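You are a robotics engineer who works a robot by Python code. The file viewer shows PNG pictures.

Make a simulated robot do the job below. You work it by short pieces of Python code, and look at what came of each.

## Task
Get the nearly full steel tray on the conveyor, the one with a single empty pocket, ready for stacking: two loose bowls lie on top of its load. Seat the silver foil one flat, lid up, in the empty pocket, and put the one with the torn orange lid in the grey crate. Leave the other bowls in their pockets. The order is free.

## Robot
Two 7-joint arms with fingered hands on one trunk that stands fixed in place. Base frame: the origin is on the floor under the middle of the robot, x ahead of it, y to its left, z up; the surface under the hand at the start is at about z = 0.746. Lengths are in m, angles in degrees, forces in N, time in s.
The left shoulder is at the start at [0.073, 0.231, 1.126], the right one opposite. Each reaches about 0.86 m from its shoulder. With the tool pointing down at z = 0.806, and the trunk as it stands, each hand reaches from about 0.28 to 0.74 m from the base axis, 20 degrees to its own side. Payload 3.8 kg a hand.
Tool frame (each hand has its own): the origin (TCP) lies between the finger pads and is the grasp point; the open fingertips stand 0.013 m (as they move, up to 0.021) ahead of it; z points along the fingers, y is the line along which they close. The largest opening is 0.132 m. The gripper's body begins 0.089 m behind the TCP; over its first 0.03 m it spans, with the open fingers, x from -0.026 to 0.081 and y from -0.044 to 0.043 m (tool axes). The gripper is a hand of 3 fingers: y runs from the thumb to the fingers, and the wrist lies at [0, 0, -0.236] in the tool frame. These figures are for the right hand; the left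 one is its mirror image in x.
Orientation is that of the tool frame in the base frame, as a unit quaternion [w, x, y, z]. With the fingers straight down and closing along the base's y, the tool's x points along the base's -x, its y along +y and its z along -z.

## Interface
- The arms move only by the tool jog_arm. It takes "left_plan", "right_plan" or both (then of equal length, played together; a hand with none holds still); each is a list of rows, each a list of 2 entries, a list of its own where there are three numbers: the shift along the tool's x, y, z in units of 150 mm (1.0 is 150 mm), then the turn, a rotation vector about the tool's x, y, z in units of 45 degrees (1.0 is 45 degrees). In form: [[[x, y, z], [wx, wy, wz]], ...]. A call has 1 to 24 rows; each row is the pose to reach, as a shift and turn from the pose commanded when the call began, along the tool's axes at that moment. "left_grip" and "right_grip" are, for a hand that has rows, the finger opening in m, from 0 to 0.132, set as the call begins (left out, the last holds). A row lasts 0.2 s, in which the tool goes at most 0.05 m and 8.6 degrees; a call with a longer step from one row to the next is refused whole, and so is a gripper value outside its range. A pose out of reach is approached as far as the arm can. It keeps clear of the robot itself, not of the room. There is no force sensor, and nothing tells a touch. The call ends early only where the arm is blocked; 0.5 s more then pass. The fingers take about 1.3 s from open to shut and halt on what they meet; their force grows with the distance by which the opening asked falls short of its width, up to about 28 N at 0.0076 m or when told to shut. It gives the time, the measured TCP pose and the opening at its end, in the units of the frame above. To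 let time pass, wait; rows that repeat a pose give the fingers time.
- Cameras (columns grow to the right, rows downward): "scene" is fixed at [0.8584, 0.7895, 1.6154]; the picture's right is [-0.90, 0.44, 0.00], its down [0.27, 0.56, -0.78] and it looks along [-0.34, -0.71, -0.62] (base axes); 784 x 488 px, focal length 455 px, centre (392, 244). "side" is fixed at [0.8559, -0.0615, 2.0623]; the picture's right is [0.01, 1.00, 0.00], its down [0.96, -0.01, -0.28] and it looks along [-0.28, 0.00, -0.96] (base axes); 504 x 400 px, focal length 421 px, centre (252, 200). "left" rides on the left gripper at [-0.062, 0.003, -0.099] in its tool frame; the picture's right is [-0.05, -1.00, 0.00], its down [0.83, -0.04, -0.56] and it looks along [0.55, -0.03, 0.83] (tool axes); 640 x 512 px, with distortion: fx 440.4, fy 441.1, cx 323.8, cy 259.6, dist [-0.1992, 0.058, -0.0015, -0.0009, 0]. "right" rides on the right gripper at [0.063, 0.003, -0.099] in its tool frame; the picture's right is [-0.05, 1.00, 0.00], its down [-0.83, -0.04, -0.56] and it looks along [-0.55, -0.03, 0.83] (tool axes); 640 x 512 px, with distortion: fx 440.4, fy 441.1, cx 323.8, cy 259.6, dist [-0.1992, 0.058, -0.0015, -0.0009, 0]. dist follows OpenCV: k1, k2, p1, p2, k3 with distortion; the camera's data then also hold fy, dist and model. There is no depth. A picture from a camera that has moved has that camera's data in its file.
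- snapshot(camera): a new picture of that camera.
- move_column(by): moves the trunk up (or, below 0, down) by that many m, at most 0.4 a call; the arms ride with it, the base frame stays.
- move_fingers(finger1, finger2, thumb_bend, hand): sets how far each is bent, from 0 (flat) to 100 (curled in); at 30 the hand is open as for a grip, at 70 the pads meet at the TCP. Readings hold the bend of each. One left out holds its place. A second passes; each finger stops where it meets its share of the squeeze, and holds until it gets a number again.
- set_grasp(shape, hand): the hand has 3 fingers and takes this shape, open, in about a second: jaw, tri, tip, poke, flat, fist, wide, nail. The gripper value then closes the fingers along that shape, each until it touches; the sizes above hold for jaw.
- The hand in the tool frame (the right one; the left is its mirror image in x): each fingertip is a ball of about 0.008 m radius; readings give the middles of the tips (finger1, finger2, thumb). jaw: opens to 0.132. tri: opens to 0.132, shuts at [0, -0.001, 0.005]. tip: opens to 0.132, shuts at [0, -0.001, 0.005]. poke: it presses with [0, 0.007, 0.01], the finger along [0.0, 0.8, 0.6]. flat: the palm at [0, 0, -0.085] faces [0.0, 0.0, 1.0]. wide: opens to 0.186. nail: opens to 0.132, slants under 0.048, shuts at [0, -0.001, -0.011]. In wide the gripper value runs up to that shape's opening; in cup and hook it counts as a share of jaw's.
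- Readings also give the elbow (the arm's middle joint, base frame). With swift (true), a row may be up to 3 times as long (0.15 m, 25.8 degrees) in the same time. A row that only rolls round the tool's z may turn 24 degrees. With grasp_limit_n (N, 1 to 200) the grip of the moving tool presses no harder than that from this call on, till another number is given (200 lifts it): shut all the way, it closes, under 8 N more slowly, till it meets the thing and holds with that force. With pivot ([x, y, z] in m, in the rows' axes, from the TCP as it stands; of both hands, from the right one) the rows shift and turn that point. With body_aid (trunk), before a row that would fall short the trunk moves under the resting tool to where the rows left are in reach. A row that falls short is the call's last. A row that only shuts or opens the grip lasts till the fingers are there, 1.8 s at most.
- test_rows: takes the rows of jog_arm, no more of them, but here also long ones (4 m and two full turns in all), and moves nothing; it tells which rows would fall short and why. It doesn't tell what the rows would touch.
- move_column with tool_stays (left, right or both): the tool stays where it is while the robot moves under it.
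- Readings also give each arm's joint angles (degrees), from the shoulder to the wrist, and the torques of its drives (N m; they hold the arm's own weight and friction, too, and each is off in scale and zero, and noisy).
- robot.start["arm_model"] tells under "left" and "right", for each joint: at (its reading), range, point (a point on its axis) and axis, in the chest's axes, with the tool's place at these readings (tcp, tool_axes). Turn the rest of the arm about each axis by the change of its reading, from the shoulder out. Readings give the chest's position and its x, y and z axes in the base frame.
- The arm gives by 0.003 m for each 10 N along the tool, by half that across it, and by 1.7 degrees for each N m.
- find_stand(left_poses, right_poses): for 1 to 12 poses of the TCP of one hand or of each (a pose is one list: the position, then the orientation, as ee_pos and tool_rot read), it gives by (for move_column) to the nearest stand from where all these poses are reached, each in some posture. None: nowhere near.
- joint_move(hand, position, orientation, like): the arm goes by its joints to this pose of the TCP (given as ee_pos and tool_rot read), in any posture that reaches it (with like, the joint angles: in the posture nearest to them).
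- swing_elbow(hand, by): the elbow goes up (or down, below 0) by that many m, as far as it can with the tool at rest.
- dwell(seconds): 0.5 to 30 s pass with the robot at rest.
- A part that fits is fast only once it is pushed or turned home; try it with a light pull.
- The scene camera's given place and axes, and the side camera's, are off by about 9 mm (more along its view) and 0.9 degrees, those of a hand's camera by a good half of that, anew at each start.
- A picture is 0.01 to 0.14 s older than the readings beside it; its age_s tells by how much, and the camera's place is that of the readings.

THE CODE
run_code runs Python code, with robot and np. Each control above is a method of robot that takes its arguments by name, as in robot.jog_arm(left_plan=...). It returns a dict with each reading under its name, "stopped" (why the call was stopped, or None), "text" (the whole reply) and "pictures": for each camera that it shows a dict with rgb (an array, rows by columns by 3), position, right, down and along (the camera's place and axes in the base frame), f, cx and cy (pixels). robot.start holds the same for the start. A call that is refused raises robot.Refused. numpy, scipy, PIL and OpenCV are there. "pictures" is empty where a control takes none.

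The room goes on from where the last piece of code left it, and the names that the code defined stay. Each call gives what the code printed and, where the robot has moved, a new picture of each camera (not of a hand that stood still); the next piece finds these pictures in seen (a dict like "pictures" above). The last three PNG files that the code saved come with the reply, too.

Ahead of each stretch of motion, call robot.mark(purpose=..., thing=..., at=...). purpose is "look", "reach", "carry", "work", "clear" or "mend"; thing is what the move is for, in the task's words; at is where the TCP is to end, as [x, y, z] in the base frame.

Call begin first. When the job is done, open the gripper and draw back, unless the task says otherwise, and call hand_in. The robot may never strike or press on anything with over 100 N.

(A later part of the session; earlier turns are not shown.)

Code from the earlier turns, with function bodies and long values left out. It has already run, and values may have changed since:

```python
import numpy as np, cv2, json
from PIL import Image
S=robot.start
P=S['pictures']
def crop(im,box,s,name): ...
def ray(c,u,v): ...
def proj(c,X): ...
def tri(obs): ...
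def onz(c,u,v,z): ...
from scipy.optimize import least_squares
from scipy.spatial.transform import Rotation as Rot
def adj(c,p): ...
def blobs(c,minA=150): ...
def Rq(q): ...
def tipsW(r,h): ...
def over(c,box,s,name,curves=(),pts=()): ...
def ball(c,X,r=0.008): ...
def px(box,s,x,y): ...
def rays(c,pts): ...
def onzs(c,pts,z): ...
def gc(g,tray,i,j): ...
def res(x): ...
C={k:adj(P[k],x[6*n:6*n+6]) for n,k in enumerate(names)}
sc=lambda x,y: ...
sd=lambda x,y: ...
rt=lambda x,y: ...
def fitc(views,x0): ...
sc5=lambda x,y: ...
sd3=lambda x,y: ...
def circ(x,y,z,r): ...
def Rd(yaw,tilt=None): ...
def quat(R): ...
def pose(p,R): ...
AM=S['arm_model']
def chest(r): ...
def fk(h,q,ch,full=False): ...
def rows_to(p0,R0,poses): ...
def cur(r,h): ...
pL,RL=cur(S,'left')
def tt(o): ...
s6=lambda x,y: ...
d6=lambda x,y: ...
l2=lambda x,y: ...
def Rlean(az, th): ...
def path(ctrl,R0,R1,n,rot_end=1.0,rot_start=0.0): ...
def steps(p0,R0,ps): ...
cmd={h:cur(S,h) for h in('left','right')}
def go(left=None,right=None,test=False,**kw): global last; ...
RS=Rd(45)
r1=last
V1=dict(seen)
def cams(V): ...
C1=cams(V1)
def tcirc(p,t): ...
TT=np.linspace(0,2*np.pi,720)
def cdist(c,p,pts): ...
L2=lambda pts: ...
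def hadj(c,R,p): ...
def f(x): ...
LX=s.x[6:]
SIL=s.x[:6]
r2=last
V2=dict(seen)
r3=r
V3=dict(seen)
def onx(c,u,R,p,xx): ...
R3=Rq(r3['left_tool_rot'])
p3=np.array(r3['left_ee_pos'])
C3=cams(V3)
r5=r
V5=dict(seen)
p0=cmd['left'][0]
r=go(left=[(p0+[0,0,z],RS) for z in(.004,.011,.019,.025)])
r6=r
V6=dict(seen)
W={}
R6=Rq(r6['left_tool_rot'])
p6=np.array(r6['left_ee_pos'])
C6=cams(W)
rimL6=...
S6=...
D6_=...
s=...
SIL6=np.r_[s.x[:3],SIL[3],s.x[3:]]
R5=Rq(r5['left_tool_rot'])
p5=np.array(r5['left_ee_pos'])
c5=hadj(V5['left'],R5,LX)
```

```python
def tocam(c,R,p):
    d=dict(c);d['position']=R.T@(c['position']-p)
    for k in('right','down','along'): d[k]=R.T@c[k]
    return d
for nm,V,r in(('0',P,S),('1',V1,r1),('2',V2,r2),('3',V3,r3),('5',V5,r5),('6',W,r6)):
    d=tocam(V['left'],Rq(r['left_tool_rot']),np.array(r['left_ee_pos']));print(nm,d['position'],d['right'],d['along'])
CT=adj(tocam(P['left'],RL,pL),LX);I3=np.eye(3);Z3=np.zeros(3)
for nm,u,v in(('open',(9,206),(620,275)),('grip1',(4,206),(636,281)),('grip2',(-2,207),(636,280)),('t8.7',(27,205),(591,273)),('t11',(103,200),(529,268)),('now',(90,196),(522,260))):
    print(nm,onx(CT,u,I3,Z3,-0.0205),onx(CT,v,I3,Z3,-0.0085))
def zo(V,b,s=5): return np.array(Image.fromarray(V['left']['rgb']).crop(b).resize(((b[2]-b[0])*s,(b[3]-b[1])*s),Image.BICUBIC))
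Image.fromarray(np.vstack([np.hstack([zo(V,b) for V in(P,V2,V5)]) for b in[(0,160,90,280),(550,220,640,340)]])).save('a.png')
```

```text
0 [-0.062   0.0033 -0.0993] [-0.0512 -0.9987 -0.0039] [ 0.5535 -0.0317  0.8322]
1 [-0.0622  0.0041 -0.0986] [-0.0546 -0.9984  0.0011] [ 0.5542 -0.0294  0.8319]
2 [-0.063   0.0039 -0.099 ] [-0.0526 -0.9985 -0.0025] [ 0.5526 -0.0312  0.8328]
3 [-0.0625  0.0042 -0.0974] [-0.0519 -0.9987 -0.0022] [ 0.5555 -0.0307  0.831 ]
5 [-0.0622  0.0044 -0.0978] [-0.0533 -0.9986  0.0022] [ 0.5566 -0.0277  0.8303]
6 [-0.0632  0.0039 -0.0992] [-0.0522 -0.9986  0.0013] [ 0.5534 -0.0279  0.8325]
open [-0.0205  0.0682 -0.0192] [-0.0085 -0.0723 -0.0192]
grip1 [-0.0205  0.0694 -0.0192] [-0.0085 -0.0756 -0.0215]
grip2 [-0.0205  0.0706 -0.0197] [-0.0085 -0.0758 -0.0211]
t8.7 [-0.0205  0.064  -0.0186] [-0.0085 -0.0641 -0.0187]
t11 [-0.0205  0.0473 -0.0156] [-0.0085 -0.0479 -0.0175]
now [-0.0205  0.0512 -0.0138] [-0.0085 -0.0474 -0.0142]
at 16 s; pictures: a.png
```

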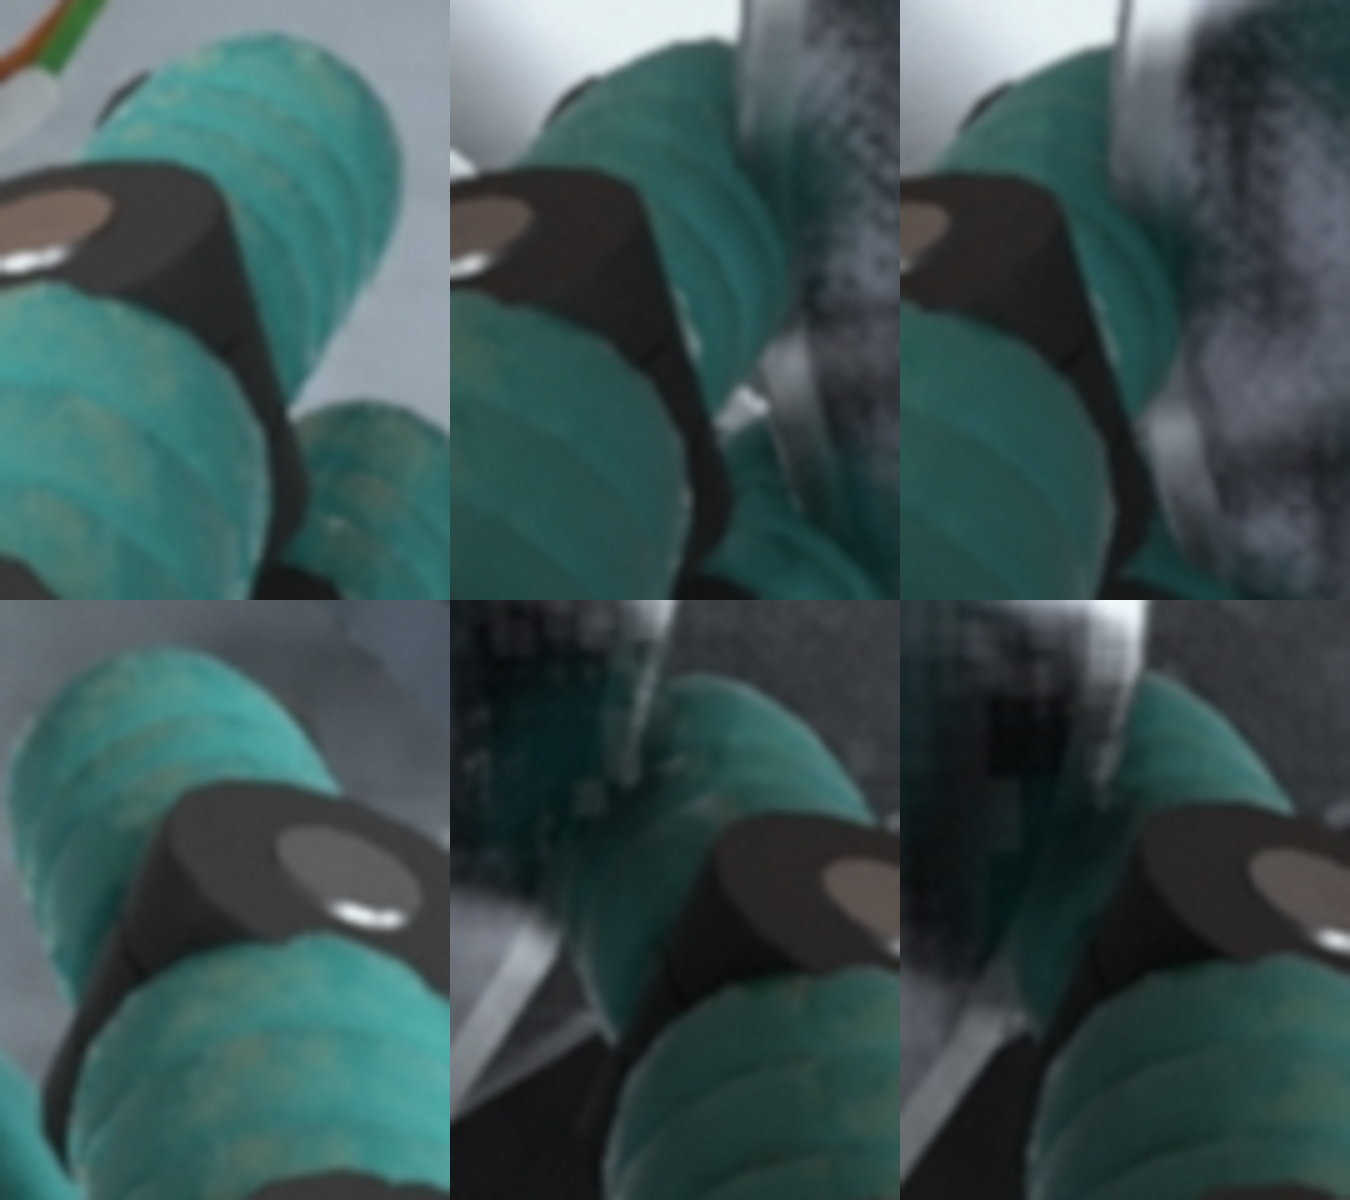

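```python
robot.mark(purpose="mend",thing="silver foil bowl",at=[.547,-.026,.90])
p0,R0=cmd['left'];piv=p0+R0@np.array([0,-0.01,0.005])
ps=[]
for a in(3,7,10,10):
    Ra=R0@Rot.from_euler('x',a,degrees=True).as_matrix();ps.append((piv-Ra@np.array([0,-0.01,0.005]),Ra))
r=go(left=ps,left_grip=0.186)
r7=r
```

```text
left max step [0.001 4.   ]
left pos [ 0.5458 -0.0256  0.8987] err [-0.0005 -0.0001  0.0003] rot err [0.09 0.22 0.2 ] width 0.1856 bend [3.0, 1.0, 0.0] 
 tips [[-0.0116, 0.1006, -0.0116], [0.012, 0.1032, -0.0133], [0.0004, -0.1022, -0.0152]] 
 q [130.9, 37.2, -104.3, 85.1, -69.8, 60.4, 24.1] tau [16.01, 3.95, 6.22, -2.73, 0.05, 0.0, -0.01]
t 17.6 stopped None
at 18 s; pictures: scene, left, side
```

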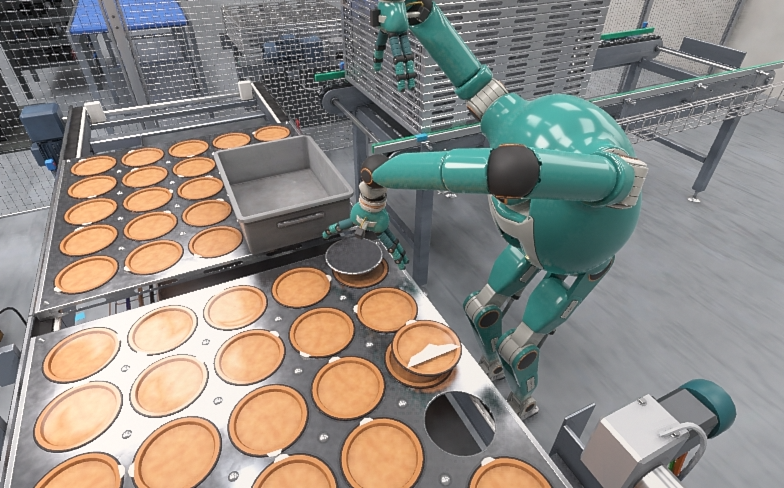

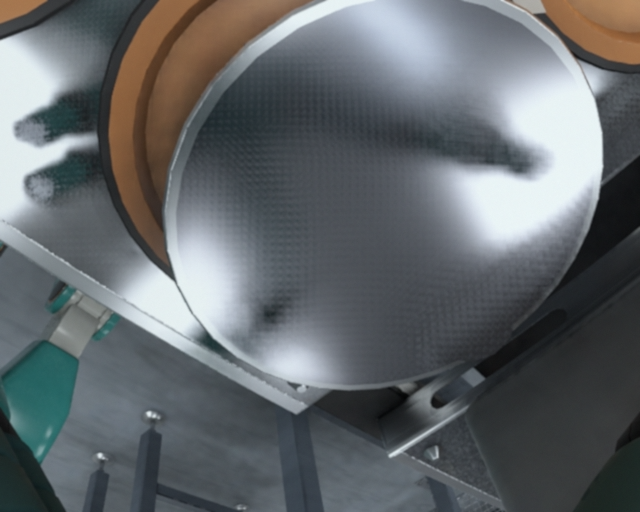

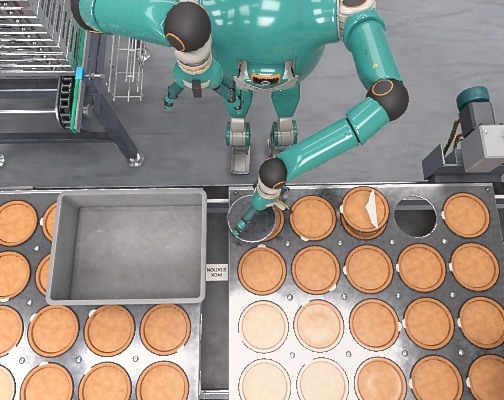

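```python
V7=dict(seen);R7=Rq(r7['left_tool_rot']);p7=np.array(r7['left_ee_pos']);C7=cams(V7);C7['left']=hadj(V7['left'],R7,LX)
rim7=np.array([(322,1),(265,30),(212,80),(180,135),(165,200),(175,275),(215,338),(280,378),(350,390),(430,378),(550,292),(590,225),(603,160),(592,95),(560,42),(510,3)],float)
s=least_squares(lambda x:np.r_[cdist(C7['left'],np.r_[x[:3],SIL[3],x[3:]],rim7),x[3:]/.03],[.56,-.05,.885,0,0],x_scale=.01);print(s.x,s.fun.round(1));SIL7=np.r_[s.x[:3],SIL[3],s.x[3:]]
def sect(p,d,r):
    n=np.array([p[4],p[5],1.]);n/=np.linalg.norm(n);return tcirc(np.r_[p[:3]-d*n,r,p[4:]],TT)
i1=over(C7['scene'],(310,210,420,300),8,None,[(tcirc(SIL7,TT),(255,0,0))])
i2=over(C6['scene'],(310,210,420,300),8,None,[])
Image.fromarray(np.vstack([i1,i2])).save('a.png')
over(C7['side'],(190,160,320,260),8,'b.png',[(tcirc(SIL7,TT),(255,0,0))])
crop(P['right']['rgb'],(150,0,640,160),3,'c.png')
```

```text
[ 0.5608 -0.049   0.8851 -0.0125  0.0199] [-2.   0.5  1.3  0.8 -0.4 -0.9 -0.2  0.1  0.2  1.3 -1.7 -0.1  0.6  0.3  0.1  0.1 -0.4  0.7]
at 18 s; pictures: a.png, b.png, c.png
```

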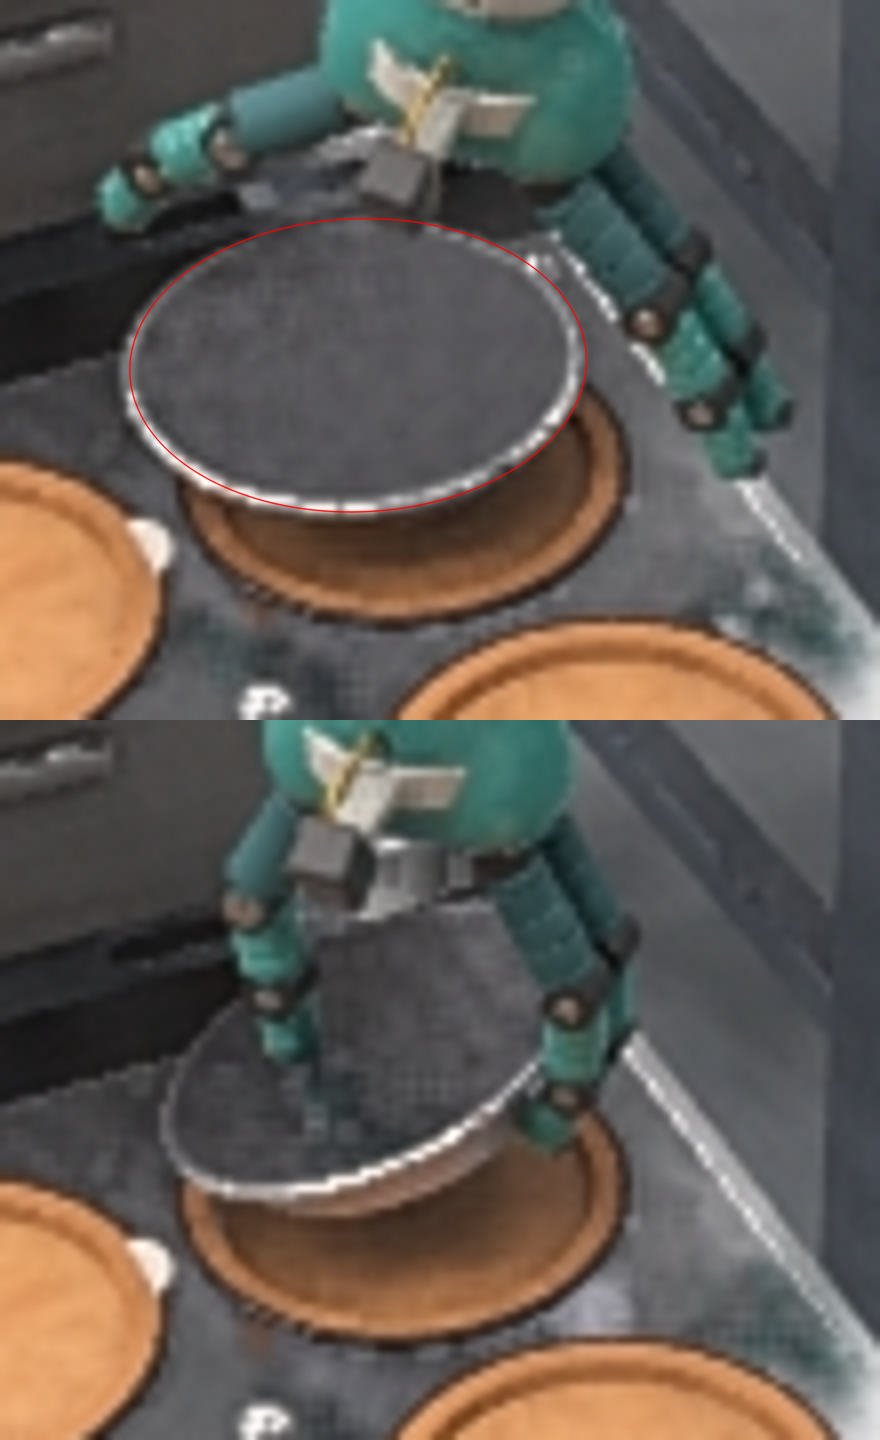

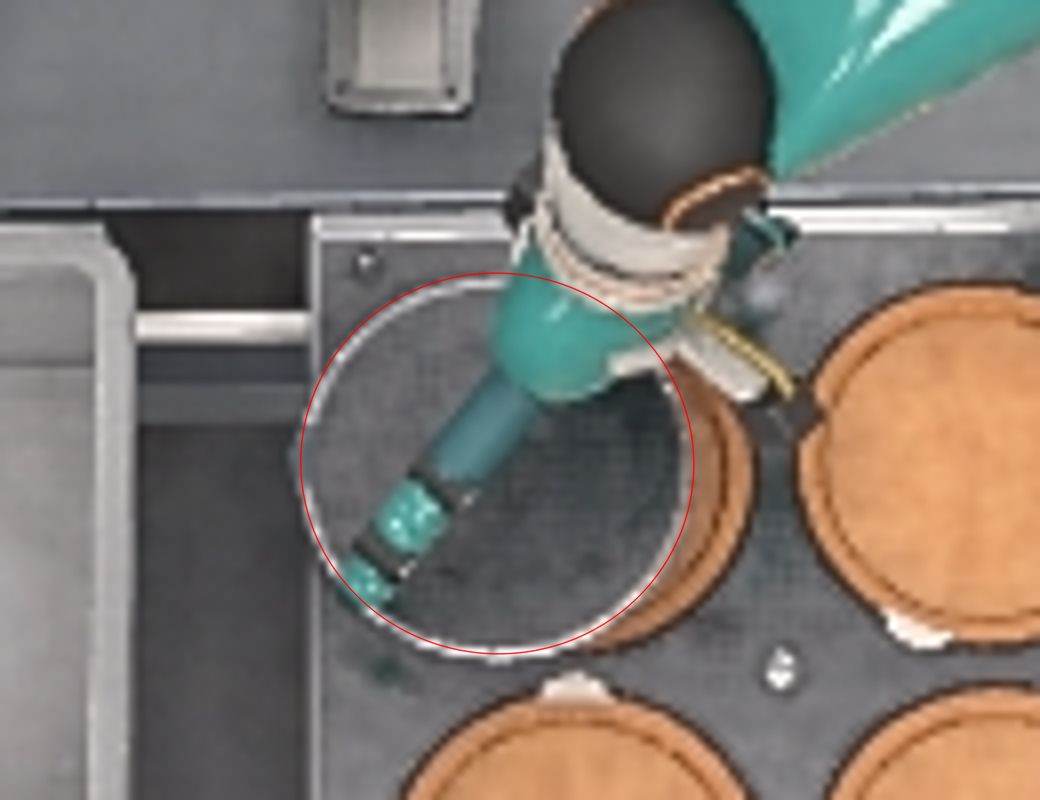

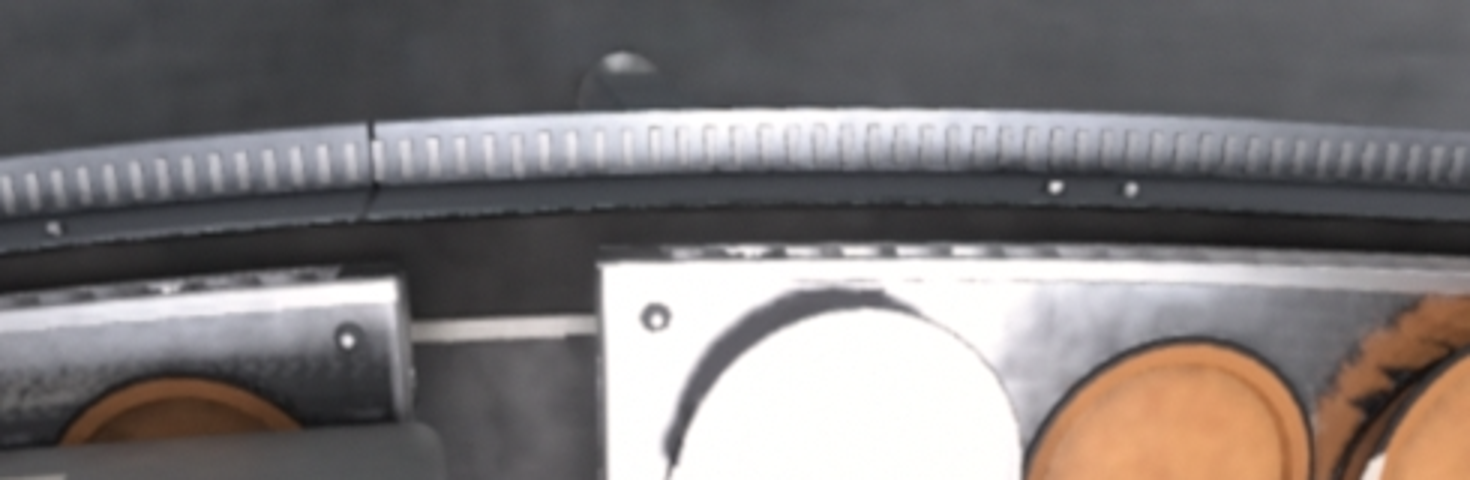

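```python
def zz(c,b,s): return np.array(Image.fromarray(c['rgb']).crop(b).resize(((b[2]-b[0])*s,(b[3]-b[1])*s),Image.BICUBIC))
Image.fromarray(np.vstack([np.hstack([zz(V7['left'],(220,340,380,440),4),zz(V3['left'],(270,300,430,400),4)]),np.hstack([zz(V7['left'],(0,200,160,300),4),zz(V3['left'],(0,60,160,160),4)]),np.hstack([zz(V1['left'],(250,260,410,360),4),zz(V7['left'],(370,370,530,470),4)])])).save('a.png')
Image.fromarray(np.hstack([zz(P['scene'],(335,205,405,275),9),zz(P['scene'],(500,418,570,488),9)])).save('b.png')
cu=[(sect(SIL6,.025,r),col) for r,col in((.045,(255,0,0)),(.050,(0,255,0)),(.055,(0,128,255)))]
over(C6['scene'],(322,240,392,290),16,'c.png',cu);
```

```text
at 18 s; pictures: a.png, b.png, c.png
```

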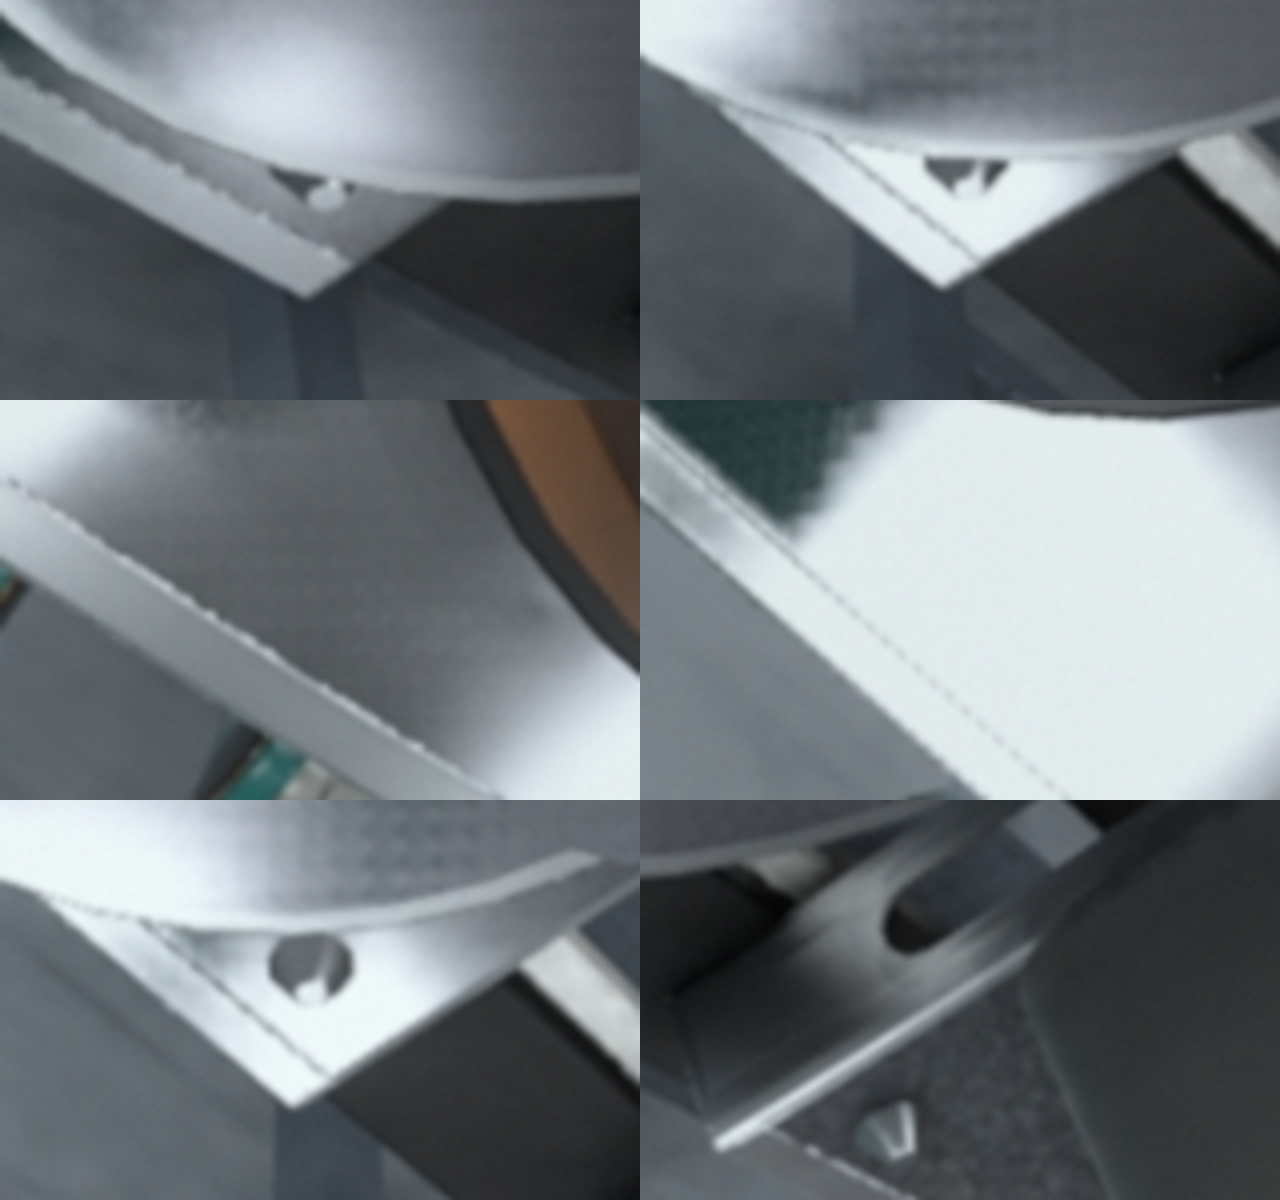

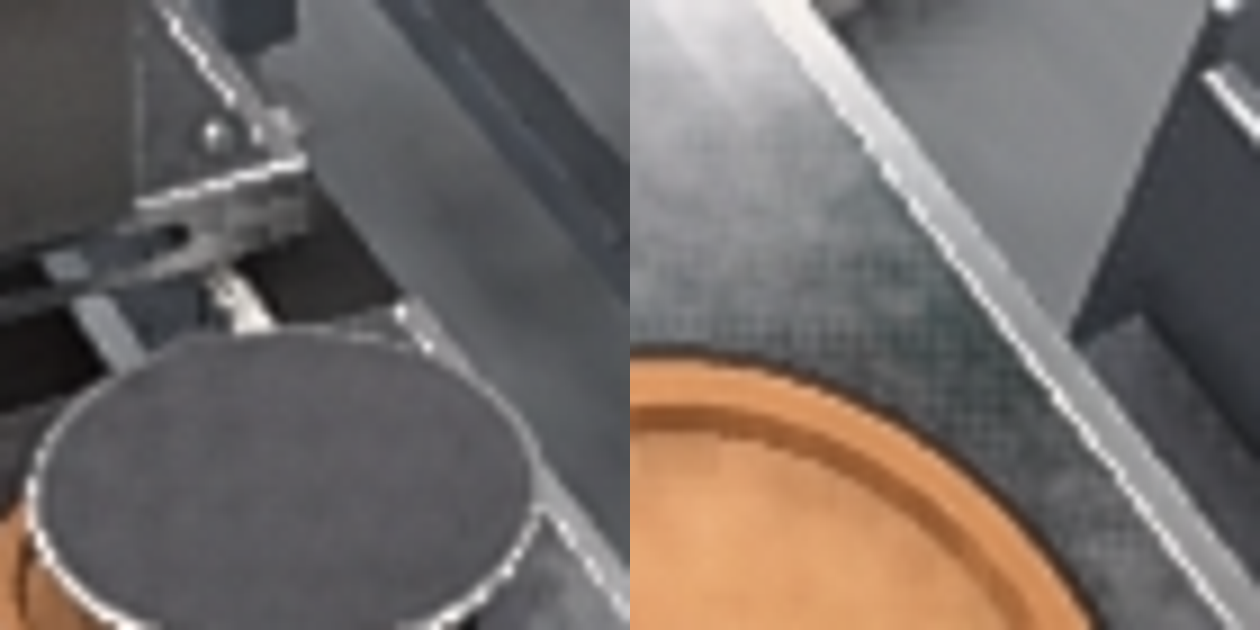

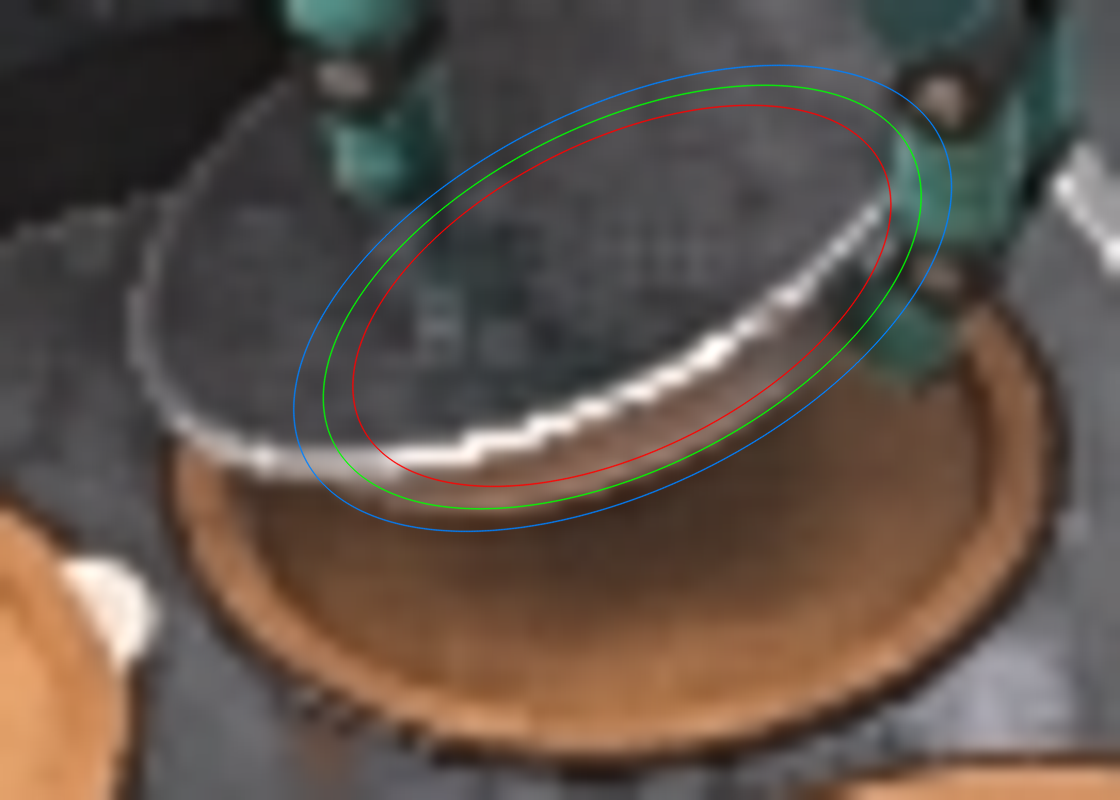

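```python
print('stud tip',tri([(C1['left'],*px((250,260),4,311,990-800)),(C3['left'],*px((270,300),4,970-640,186)),(C7['left'],*px((220,340),4,325,195)),(C['right'],*px((340,70),4,114,148))]))
print('corner',tri([(C1['left'],*px((250,260),4,293,1108-800)),(C3['left'],*px((270,300),4,943-640,289)),(C7['left'],*px((220,340),4,307,298)),(C['right'],*px((340,70),4,40,70))]))
s=least_squares(lambda x:np.r_[cdist(C7['left'],np.r_[x[:3],SIL[3],0,0],rim7)/2,cdist(C7['scene'],np.r_[x[:3],SIL[3],0,0],np.array([px((310,210),8,*p) for p in[(121,370),(180,270),(500,245),(584,360),(520,455),(340,516),(190,480)]]))*2,cdist(C7['side'],np.r_[x[:3],SIL[3],0,0],np.array([px((190,160),8,*p) for p in[(490,276),(350,338),(310,530),(490,660),(640,595),(689,470)]]))*2],[.56,-.05,.885],x_scale=.01);print(s.x);SC=s.x.copy()
def Rfork(h,az,pitch,roll=5.0):
    # fingers point along azimuth az, pitch>0 = down; hand camera on top; thumb and lower finger level
    F=Rot.from_euler('ZY',[az,pitch],degrees=True).as_matrix()
    if h=='left': B=np.array([[0,0,-1.],[0,1,0],[1,0,0]]).T;B=B@Rot.from_euler('z',roll,degrees=True).as_matrix()
    else: B=np.array([[0,0,1.],[0,-1,0],[1,0,0]]).T;B=B@Rot.from_euler('z',-roll,degrees=True).as_matrix()
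    return F@B
def fork(h,c,az,pitch,zc=-0.011):
    # c: point of the finger plane under the bowl's centre
    R=Rfork(h,az,pitch);o=np.array([0.006 if h=='left' else -0.006,0,zc]);return np.array(c)-R@o,R
pf,Rf=fork('left',[SC[0],SC[1],0.8712],-15,4)
print(pf,Rf,np.linalg.det(Rf))
for nm,v in(('thumb',(0,-.068,.005)),('f2',(.012,.068,.005)),('f1',(-.012,.068,.005)),('body',(.026,0,-.089)),('body',(.026,0,-.119)),('wrist',(0,0,-.236))): print(nm,pf+Rf@v)
fw=Rf[:,2].copy();fw[2]=0
pre=pf-0.03*fw+[0,0,.04]
p0,R0=cmd['left']
psA=path([p0,p0+[0,0,.07],pre-0.03*fw+[0,0,.05],pre],R0,Rf,17,rot_start=.08,rot_end=.97)
go(left=psA,test=True)
ph,Rh=fork('left',[.560,.432,0.870],-5,4)
go(left=psA+[(pf,Rf),(pf+[0,0,.07],Rfork('left',-15,-3)),(ph+[0,-.2,.08],Rfork('left',-10,-3)),(ph+[0,0,.06],Rfork('left',-5,-3)),(ph,Rh),(ph+[-.1,0,.02],Rh),(ph+[-.16,.02,.15],Rh)],test=True);
```

```text
stud tip (array([ 0.4779, -0.0962,  0.8629]), [0.0004, 0.0005, 0.0016, 0.0013])
corner (array([ 0.456 , -0.1169,  0.8552]), [0.0004, 0.0004, 0.0014, 0.0012])
[ 0.5615 -0.0491  0.8854]
[ 0.5723 -0.0526  0.8764] [[-0.0446  0.2637  0.9636]
 [ 0.1022  0.9607 -0.2582]
 [-0.9938  0.0869 -0.0698]] 1.0000000000000007
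thumb [ 0.5592 -0.1192  0.8701]
f2 [0.5946 0.0127 0.87  ]
f1 [0.5956 0.0102 0.8939]
body [ 0.4854 -0.0269  0.8568]
body [ 0.4565 -0.0192  0.8589]
wrist [0.3449 0.0084 0.8929]
left max step [0.007 8.362]
every row is in reach
left fingertips at the last pose, as now bent (base frame): [[0.559, 0.054, 0.939], [0.557, 0.058, 0.915], [0.501, -0.139, 0.91]]
left max step [0.283 8.362]
left hand would fall short: row 20, 21, 22, 23, 24 (row 20: joint 3, 5 at its end (1 is at the shoulder); short by 0.249 m and 5.0 degrees; another posture of the arm reaches the last pose; with body_aid the robot looks for a place from which the rows are in reach)
left fingertips at the last pose, as now bent (base frame): [[0.409, 0.551, 1.046], [0.407, 0.555, 1.023], [0.387, 0.351, 1.018]]
at 18 s; pictures: scene, side
```

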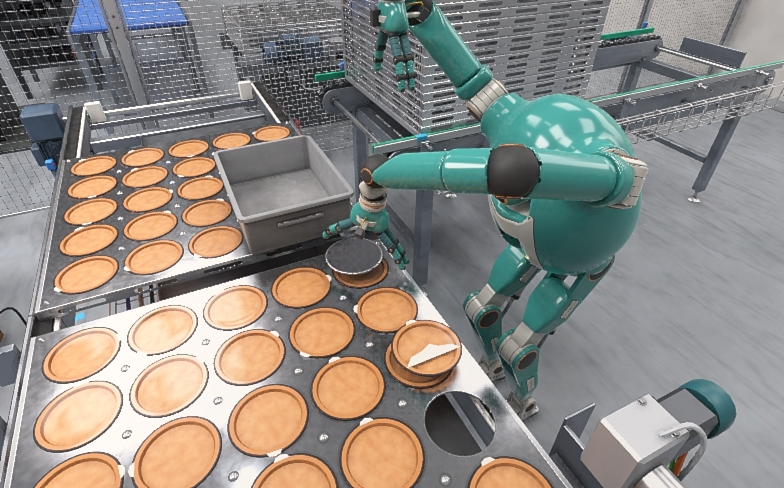

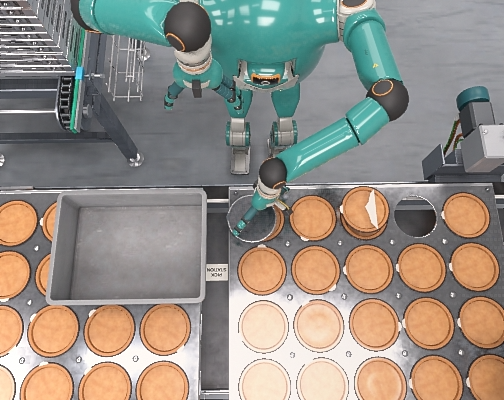

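```python
ch=chest(last);print(ch,last['trunk travel left (down, up)'])
def swivel(h,q,ch):
    pts=fk(h,q,ch,True);s_,e_,w_=pts[1],pts[3],pts[5];a=w_-s_;a/=np.linalg.norm(a)
    dn=np.array([0,0,-1.]);dn-=a*(a@dn);dn/=np.linalg.norm(dn);out=np.cross(dn,a)*(-1 if h=='left' else 1)
    v=e_-s_;return np.degrees(np.arctan2(v@out,v@dn)),e_
def ik(h,p,R,q0,ch,sw=None,lim=False):
    rg=np.array(AM[h]['range'])
    def f(q):
        a,b=fk(h,q,ch);r=[(a-p)*1000,np.degrees(Rot.from_matrix(b@R.T).as_rotvec())*5]
        if sw is not None: r.append([((swivel(h,q,ch)[0]-sw+180)%360-180)*.5])
        r.append((q-q0)*.002);return np.concatenate(r)
    s=least_squares(f,np.clip(q0,rg[:,0]+.1,rg[:,1]-.1) if lim else q0,bounds=(rg[:,0],rg[:,1]) if lim else (-np.inf,np.inf),max_nfev=60)
    return s.x,np.linalg.norm(s.fun[:6])
q7=np.array(last['left_joint angles']);print(swivel('left',q7,ch))
def track(h,ps,q,sws):
    for (p,R),sw in zip(ps,sws): q,e=ik(h,p,R,q,ch,sw)
    return q,e
sw0=swivel('left',q7,ch)[0]
for sw in(130,110,90,70,50,30):
    q,e=track('left',psA[::2]+[(pf,Rf)],q7,np.linspace(sw0,sw,10));print('pick',sw,q.round(0),round(e,1),swivel('left',q,ch)[1])
    for az in(-5,):
        ph,Rh=fork('left',[.560,.432,0.870],az,4)
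        for k,(p,R) in enumerate(path([pf,pf+[0,0,.12],ph+[0,0,.12],ph],Rf,Rh,7)):
            q,e=ik('left',p,R,q,ch,sw)
            if k in(3,6): print('   ',p.round(2),q.round(0),round(e,1),swivel('left',q,ch)[1])
```

```text
(array([ 0.0316, -0.0002,  1.1059]), array([[ 0.9199,  0.    ,  0.3923],
       [ 0.    ,  1.    , -0.0001],
       [-0.3923,  0.0001,  0.9199]])) [-0.402, 0.08]
(np.float64(121.43557899581518), array([0.383 , 0.2535, 1.2248]))
pick 130 [ 118.   22. -124.  107. -183.   93.   44.] 0.0 [0.3992 0.1948 1.1203]
    [0.57 0.25 0.96] [ 120.   82. -134.  133. -212.   72.   40.] 0.0 [0.2666 0.486  1.1919]
    [0.57 0.43 0.88] [  61.   96.  -85.  111. -240.   52.   57.] 0.0 [0.1653 0.5487 1.1167]
pick 110 [ 104.   29. -109.  108. -194.   91.   27.] 0.0 [0.3968 0.2508 1.0602]
    [0.57 0.25 0.96] [  79.   88.  -84.  134. -209.   62.   22.] 0.0 [0.2202 0.5268 1.1157]
    [0.57 0.43 0.88] [  19.   87.  -31.  110. -240.   37.   45.] 0.0 [0.1096 0.5589 1.0541]
pick 90 [  89.   32.  -93.  108. -204.   85.   11.] 0.0 [0.3734 0.2897 0.9905]
    [0.57 0.25 0.96] [  44.   79.  -40.  133. -202.   53.    1.] 0.0 [0.1787 0.5362 1.0285]
    [0.57 0.43 0.88] [   9.   72.   -9.  109. -235.   23.   27.] 0.0 [0.0685 0.5459 0.9849]
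pick 70 [  73.   30.  -76.  108. -212.   77.   -4.] 0.0 [0.3317 0.3061 0.9201]
    [0.57 0.25 0.96] [  30.   64.  -19.  132. -194.   47.  -22.] 0.0 [0.1456 0.5138 0.9428]
    [0.57 0.43 0.88] [   8.   56.    4.  109. -202.   11.  -19.] 0.0 [0.0442 0.5105 0.9155]
pick 50 [  59.   24.  -60.  108. -218.   67.  -19.] 0.0 [0.277  0.2977 0.8579]
    [0.57 0.25 0.96] [  26.   47.   -6.  132. -182.   45.  -48.] 0.0 [0.1225 0.4624 0.8678]
    [0.57 0.43 0.88] [  11.   41.   15.  109. -137.   15.  -95.] 0.0 [0.0397 0.4564 0.8542]
pick 30 [  47.   15.  -46.  107. -222.   56.  -33.] 0.0 [0.2161 0.2662 0.8121]
    [0.57 0.25 0.96] [  25.   29.    3.  132. -170.   46.  -75.] 0.0 [0.1115 0.3878 0.8121]
    [0.57 0.43 0.88] [  16.   26.   26.  110. -121.   29. -124.] 0.0 [0.0558 0.3897 0.8082]
at 18 s; pictures: none, as the robot has not moved
```

```python
def wrap(a): return (np.array(a)+180)%360-180
def both(q):
    a=q.copy();a[4]=wrap(a[4]);a[6]=wrap(a[6]);b=a.copy();b[4]=wrap(b[4]+180);b[5]=-b[5];b[6]=wrap(b[6]+180)
    return (a,b) if a[5]>0 else (b,a)
def show(h,nm,pr,sws=(130,110,90,60,35)):
    print(h,nm,'wrist',(pr[0]-0.236*pr[1][:,2]).round(3))
    q=np.array([110,30,-110,100,-150,60,20.])
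    for sw in sws:
        q,e=ik(h,*pr,q,ch,sw);a,b=both(q);print('   ',sw,q[:4].round(0),'A',a[4:].round(0),'B',b[4:].round(0),round(e,1),swivel(h,q,ch)[1].round(2))
for az in(-15,-35): show('left',f'pick {az}',fork('left',[SC[0],SC[1],.871],az,5))
for az in(-10,-30): show('left',f'mid {az}',fork('left',[.58,.2,.95],az,-2))
for az in(0,-20): show('left',f'place {az}',fork('left',[.56,.432,.871],az,5))
for az in(15,30): show('right',f'pick {az}',fork('right',[.543,.279,.871],az,5))
show('right','mid',fork('right',[.62,-.05,1.03],0,-2))
for az in(-20,-40,-60): show('right',f'crate {az}',fork('right',[.68,-.42,.905],az,22))
```

```text
left pick -15 wrist [0.345 0.008 0.897]
    130 [ 118.   22. -124.  108.] A [178.  93.  44.] B [  -2.  -93. -136.] 0.0 [0.4  0.2  1.12]
    110 [ 104.   29. -109.  108.] A [167.  90.  27.] B [ -13.  -90. -153.] 0.0 [0.4  0.25 1.06]
    90 [ 89.  32. -92. 108.] A [157.  85.  11.] B [ -23.  -85. -169.] 0.0 [0.37 0.29 0.99]
    60 [ 66.  28. -67. 108.] A [146.  73. -12.] B [-34. -73. 168.] 0.0 [0.31 0.3  0.89]
    35 [ 50.  17. -49. 108.] A [140.  60. -31.] B [-40. -60. 149.] 0.0 [0.23 0.28 0.82]
left pick -35 wrist [0.378 0.079 0.897]
    130 [ 115.   35. -125.  110.] A [152.  73.  44.] B [ -28.  -73. -136.] 0.0 [0.4  0.27 1.12]
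    110 [ 100.   42. -107.  111.] A [148.  64.  28.] B [ -32.  -64. -152.] 0.0 [0.38 0.33 1.06]
    90 [ 83.  44. -87. 111.] A [147.  55.  11.] B [ -33.  -55. -169.] 0.0 [0.35 0.36 0.99]
    60 [ 60.  36. -58. 111.] A [153.  42. -19.] B [-27. -42. 161.] 0.0 [0.28 0.36 0.89]
    35 [ 45.  23. -39. 110.] A [166.  34. -53.] B [-14. -34. 127.] 0.0 [0.21 0.32 0.82]
left mid -10 wrist [0.358 0.239 0.948]
    130 [ 115.   69. -128.  128.] A [148.  83.  41.] B [ -32.  -83. -139.] 0.0 [0.32 0.44 1.17]
    110 [ 88.  76. -95. 128.] A [145.  72.  25.] B [ -35.  -72. -155.] 0.0 [0.28 0.49 1.1 ]
    90 [ 60.  72. -60. 128.] A [146.  61.   8.] B [ -34.  -61. -172.] 0.0 [0.24 0.5  1.01]
    60 [ 36.  52. -27. 127.] A [153.  47. -22.] B [-27. -47. 158.] 0.0 [0.17 0.47 0.89]
    35 [ 29.  32. -11. 126.] A [167.  39. -54.] B [-13. -39. 126.] 0.0 [0.14 0.39 0.82]
left mid -30 wrist [0.385 0.312 0.948]
    130 [ 111.   80. -126.  121.] A [120.  57.  56.] B [ -60.  -57. -124.] 0.0 [0.28 0.49 1.17]
    110 [ 76.  85. -81. 121.] A [121.  41.  43.] B [ -59.  -41. -137.] 0.0 [0.23 0.52 1.09]
    90 [ 46.  76. -42. 121.] A [130.  26.  24.] B [ -50.  -26. -156.] 0.0 [0.19 0.53 1.01]
    60 [ 30.  54. -13. 120.] A [-170.   15.  -53.] B [ 10. -15. 127.] 0.0 [0.14 0.48 0.9 ]
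    35 [ 28.  33.   2. 119.] A [-129.   28. -107.] B [ 51. -28.  73.] 0.0 [0.13 0.4  0.83]
left place 0 wrist [0.336 0.431 0.897]
    130 [ 69.  96. -92. 114.] A [129.  56.  51.] B [ -51.  -56. -129.] 0.0 [0.17 0.55 1.12]
    110 [ 23.  88. -35. 113.] A [131.  43.  36.] B [ -49.  -43. -144.] 0.0 [0.12 0.56 1.06]
    90 [ 11.  73. -12. 112.] A [137.  30.  17.] B [ -43.  -30. -163.] 0.0 [0.07 0.55 0.99]
    60 [  9.  49.   7. 112.] A [176.  19. -42.] B [ -4. -19. 138.] 0.0 [0.04 0.49 0.88]
    35 [ 14.  29.  21. 113.] A [-143.   25. -100.] B [ 37. -25.  80.] 0.0 [0.05 0.41 0.82]
left place -20 wrist [0.35  0.508 0.897]
    130 [ 50.  97. -72. 102.] A [89. 42. 84.] B [-91. -42. -96.] 0.0 [0.15 0.55 1.12]
    110 [ 15.  87. -24. 100.] A [75. 26. 88.] B [-105.  -26.  -92.] 0.0 [0.1  0.56 1.06]
    90 [  8.  72.  -4. 100.] A [ 37.  13. 115.] B [-143.  -13.  -65.] 0.0 [0.07 0.55 0.99]
    60 [ 11.  51.  14. 100.] A [ -66.   21. -158.] B [114. -21.  22.] 0.0 [0.05 0.49 0.89]
    35 [ 18.  33.  29. 100.] A [ -89.   40. -150.] B [ 91. -40.  30.] 0.0 [0.07 0.42 0.83]
right pick 15 wrist [0.327 0.222 0.897]
    130 [ 120.  -15. -118.   61.] A [-161.   78.   35.] B [  19.  -78. -145.] 0.0 [ 0.31 -0.01  1.08]
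    110 [ 110.  -11. -106.   61.] A [-176.   80.   24.] B [   4.  -80. -156.] 0.0 [ 0.33 -0.04  1.04]
    90 [100.  -9. -93.  61.] A [169.  79.  13.] B [ -11.  -79. -167.] 0.0 [ 0.32 -0.06  1.  ]
    60 [ 84. -11. -74.  61.] A [148.  73.  -2.] B [-32. -73. 178.] 0.0 [ 0.3  -0.07  0.93]
    35 [ 72. -16. -58.  61.] A [131.  65. -13.] B [-49. -65. 167.] 0.0 [ 0.25 -0.07  0.89]
right pick 30 wrist [0.349 0.168 0.897]
    130 [ 120.   -5. -119.   73.] A [-177.   70.   40.] B [   3.  -70. -140.] 0.0 [ 0.35 -0.06  1.1 ]
    110 [ 110.   -0. -106.   74.] A [173.  69.  26.] B [  -7.  -69. -154.] 0.0 [ 0.36 -0.09  1.05]
    90 [ 98.   2. -93.  74.] A [162.  67.  13.] B [ -18.  -67. -167.] 0.0 [ 0.36 -0.11  1.  ]
    60 [ 81.  -1. -73.  74.] A [148.  59.  -7.] B [-32. -59. 173.] 0.0 [ 0.32 -0.13  0.92]
    35 [ 67.  -7. -57.  73.] A [138.  49. -22.] B [-42. -49. 158.] 0.0 [ 0.27 -0.12  0.87]
right mid wrist [ 0.395 -0.049  1.028]
    130 [ 131.   40. -119.  116.] A [-172.   94.   37.] B [   8.  -94. -143.] 0.0 [ 0.38 -0.28  1.22]
    110 [115.  46. -99. 116.] A [177.  95.  19.] B [  -3.  -95. -161.] 0.0 [ 0.39 -0.32  1.15]
    90 [ 97.  45. -78. 116.] A [167.  93.   1.] B [ -13.  -93. -179.] 0.0 [ 0.38 -0.35  1.06]
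    60 [ 74.  34. -51. 116.] A [154.  84. -24.] B [-26. -84. 156.] 0.0 [ 0.34 -0.33  0.94]
    35 [ 61.  19. -33. 115.] A [146.  73. -44.] B [-34. -73. 136.] 0.0 [ 0.29 -0.28  0.86]
right crate -20 wrist [ 0.486 -0.349  0.995]
    130 [ 118.   77. -126.  101.] A [-171.   52.   31.] B [   9.  -52. -149.] 0.0 [ 0.29 -0.47  1.19]
    110 [ 90.  82. -86. 101.] A [-170.   55.   11.] B [  10.  -55. -169.] 0.0 [ 0.26 -0.5   1.12]
    90 [ 63.  75. -48. 101.] A [-170.   58.   -9.] B [ 10. -58. 171.] 0.0 [ 0.24 -0.51  1.04]
    60 [ 47.  56. -15. 100.] A [-174.   61.  -36.] B [  6. -61. 144.] 0.0 [ 0.22 -0.48  0.94]
    35 [ 45.  38.   3. 100.] A [-179.   62.  -59.] B [  1. -62. 121.] 0.0 [ 0.22 -0.41  0.87]
right crate -40 wrist [ 0.522 -0.287  0.995]
    130 [ 118.   67. -123.   95.] A [-152.   71.   31.] B [  28.  -71. -149.] 0.0 [ 0.33 -0.42  1.18]
    110 [ 98.  71. -92.  95.] A [-160.   77.   17.] B [  20.  -77. -163.] 0.0 [ 0.31 -0.46  1.12]
    90 [ 77.  67. -60.  95.] A [-169.   82.    1.] B [  11.  -82. -179.] 0.0 [ 0.29 -0.47  1.05]
    60 [ 58.  52. -26.  94.] A [175.  83. -22.] B [ -5. -83. 158.] 0.0 [ 0.27 -0.44  0.94]
    35 [53. 35. -6. 94.] A [161.  79. -41.] B [-19. -79. 139.] 0.0 [ 0.26 -0.38  0.88]
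right crate -60 wrist [ 0.577 -0.241  0.995]
    130 [ 116.   55. -119.   80.] A [-135.   84.   32.] B [  45.  -84. -148.] 0.0 [ 0.37 -0.37  1.16]
    110 [102.  59. -94.  80.] A [-149.   92.   21.] B [  31.  -92. -159.] 0.0 [ 0.35 -0.4   1.11]
    90 [ 86.  57. -68.  80.] A [-165.   97.    8.] B [  15.  -97. -172.] 0.0 [ 0.34 -0.42  1.05]
    60 [ 70.  45. -35.  79.] A [170.  98. -12.] B [-10. -98. 168.] 0.0 [ 0.32 -0.39  0.96]
    35 [ 64.  31. -12.  79.] A [150.  93. -28.] B [-30. -93. 152.] 0.0 [ 0.31 -0.34  0.91]
at 18 s; pictures: none, as the robot has not moved
```

```python
robot.mark(purpose="mend",thing="silver foil bowl",at=[.521,-.008,.881])
p0,R0=cmd['left'];e=np.array(last['left_ee_pos'])-p0
tg=np.array([SC[0],SC[1],0.8745])-e
r=go(left=path([p0,np.r_[tg[:2],p0[2]+.004],tg],R0,RS,6,rot_end=.7),left_grip=0.165)
r8=r
r=go(left=[(tg,RS)],left_grip=0.128);r9=r
```

```text
left max step [0.009 2.982]
left pos [ 0.5624 -0.0503  0.8751] err [ 0.0004 -0.0013  0.0009] rot err [-0.15  0.06 -0.08] width 0.1641 bend [15.0, 15.0, 4.0] 
 tips [[-0.0134, 0.0893, -0.0052], [0.012, 0.0899, -0.0057], [0.0005, -0.0911, -0.0064]] 
 q [126.8, 23.7, -103.2, 62.4, -63.6, 73.1, 14.0] tau [17.93, 5.71, 4.86, -2.26, -0.07, -0.09, 0.07]
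t 19.3 stopped None
left max step [0. 0.]
left pos [ 0.5627 -0.0496  0.8768] err [ 0.0007 -0.0006  0.0026] rot err [-0.27 -0.24  0.03] width 0.1282 bend [29.0, 29.0, 31.0] 
 tips [[-0.0117, 0.0765, 0.0035], [0.0118, 0.0756, 0.0046], [0.0001, -0.0769, 0.0036]] 
 q [126.9, 23.9, -103.1, 62.8, -63.7, 72.9, 14.2] tau [15.99, 4.58, 4.38, -0.88, 0.25, 0.16, 0.04]
t 20.6 stopped None
at 21 s; pictures: scene, left, side
```

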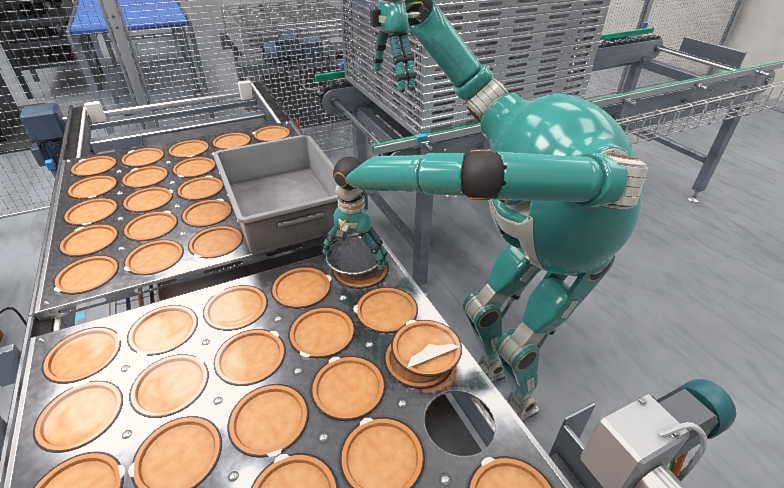

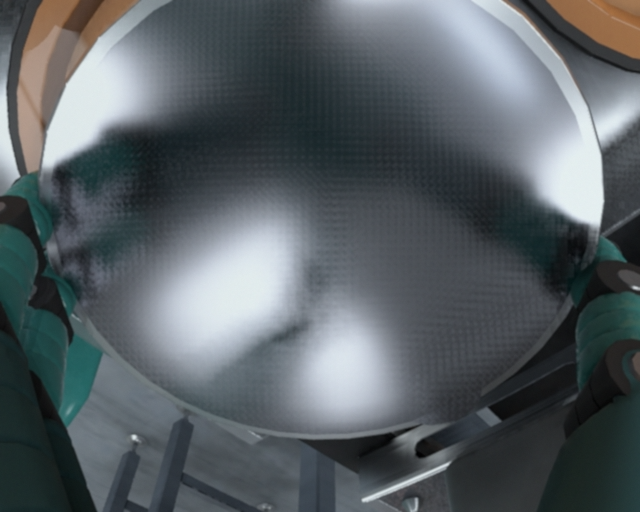

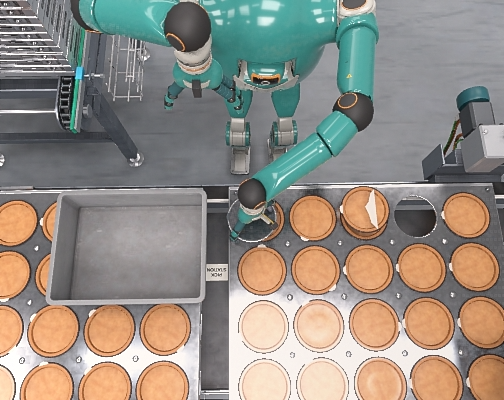

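```python
V9=dict(seen)
p0=cmd['left'][0];p1_=p0+[-.041,.041,.006]
r=go(left=path([p0,p0+[-.004,.004,.006],p1_],RS,RS,6));r10=r
```

```text
left max step [0.012 0.   ]
left pos [ 0.521  -0.0092  0.8821] err [ 0.     -0.0012  0.0019] rot err [-0.53 -0.22  0.18] width 0.1321 bend [30.0, 30.0, 29.0] 
 tips [[-0.0114, 0.074, 0.0047], [0.0121, 0.0743, 0.0052], [-0.0002, -0.0781, 0.0026]] 
 q [132.6, 35.2, -106.4, 83.6, -64.2, 67.3, 22.0] tau [15.43, 4.46, 4.45, -1.15, 0.23, 0.47, 0.05]
t 22.3 stopped None
at 22 s; pictures: scene, left, side
```

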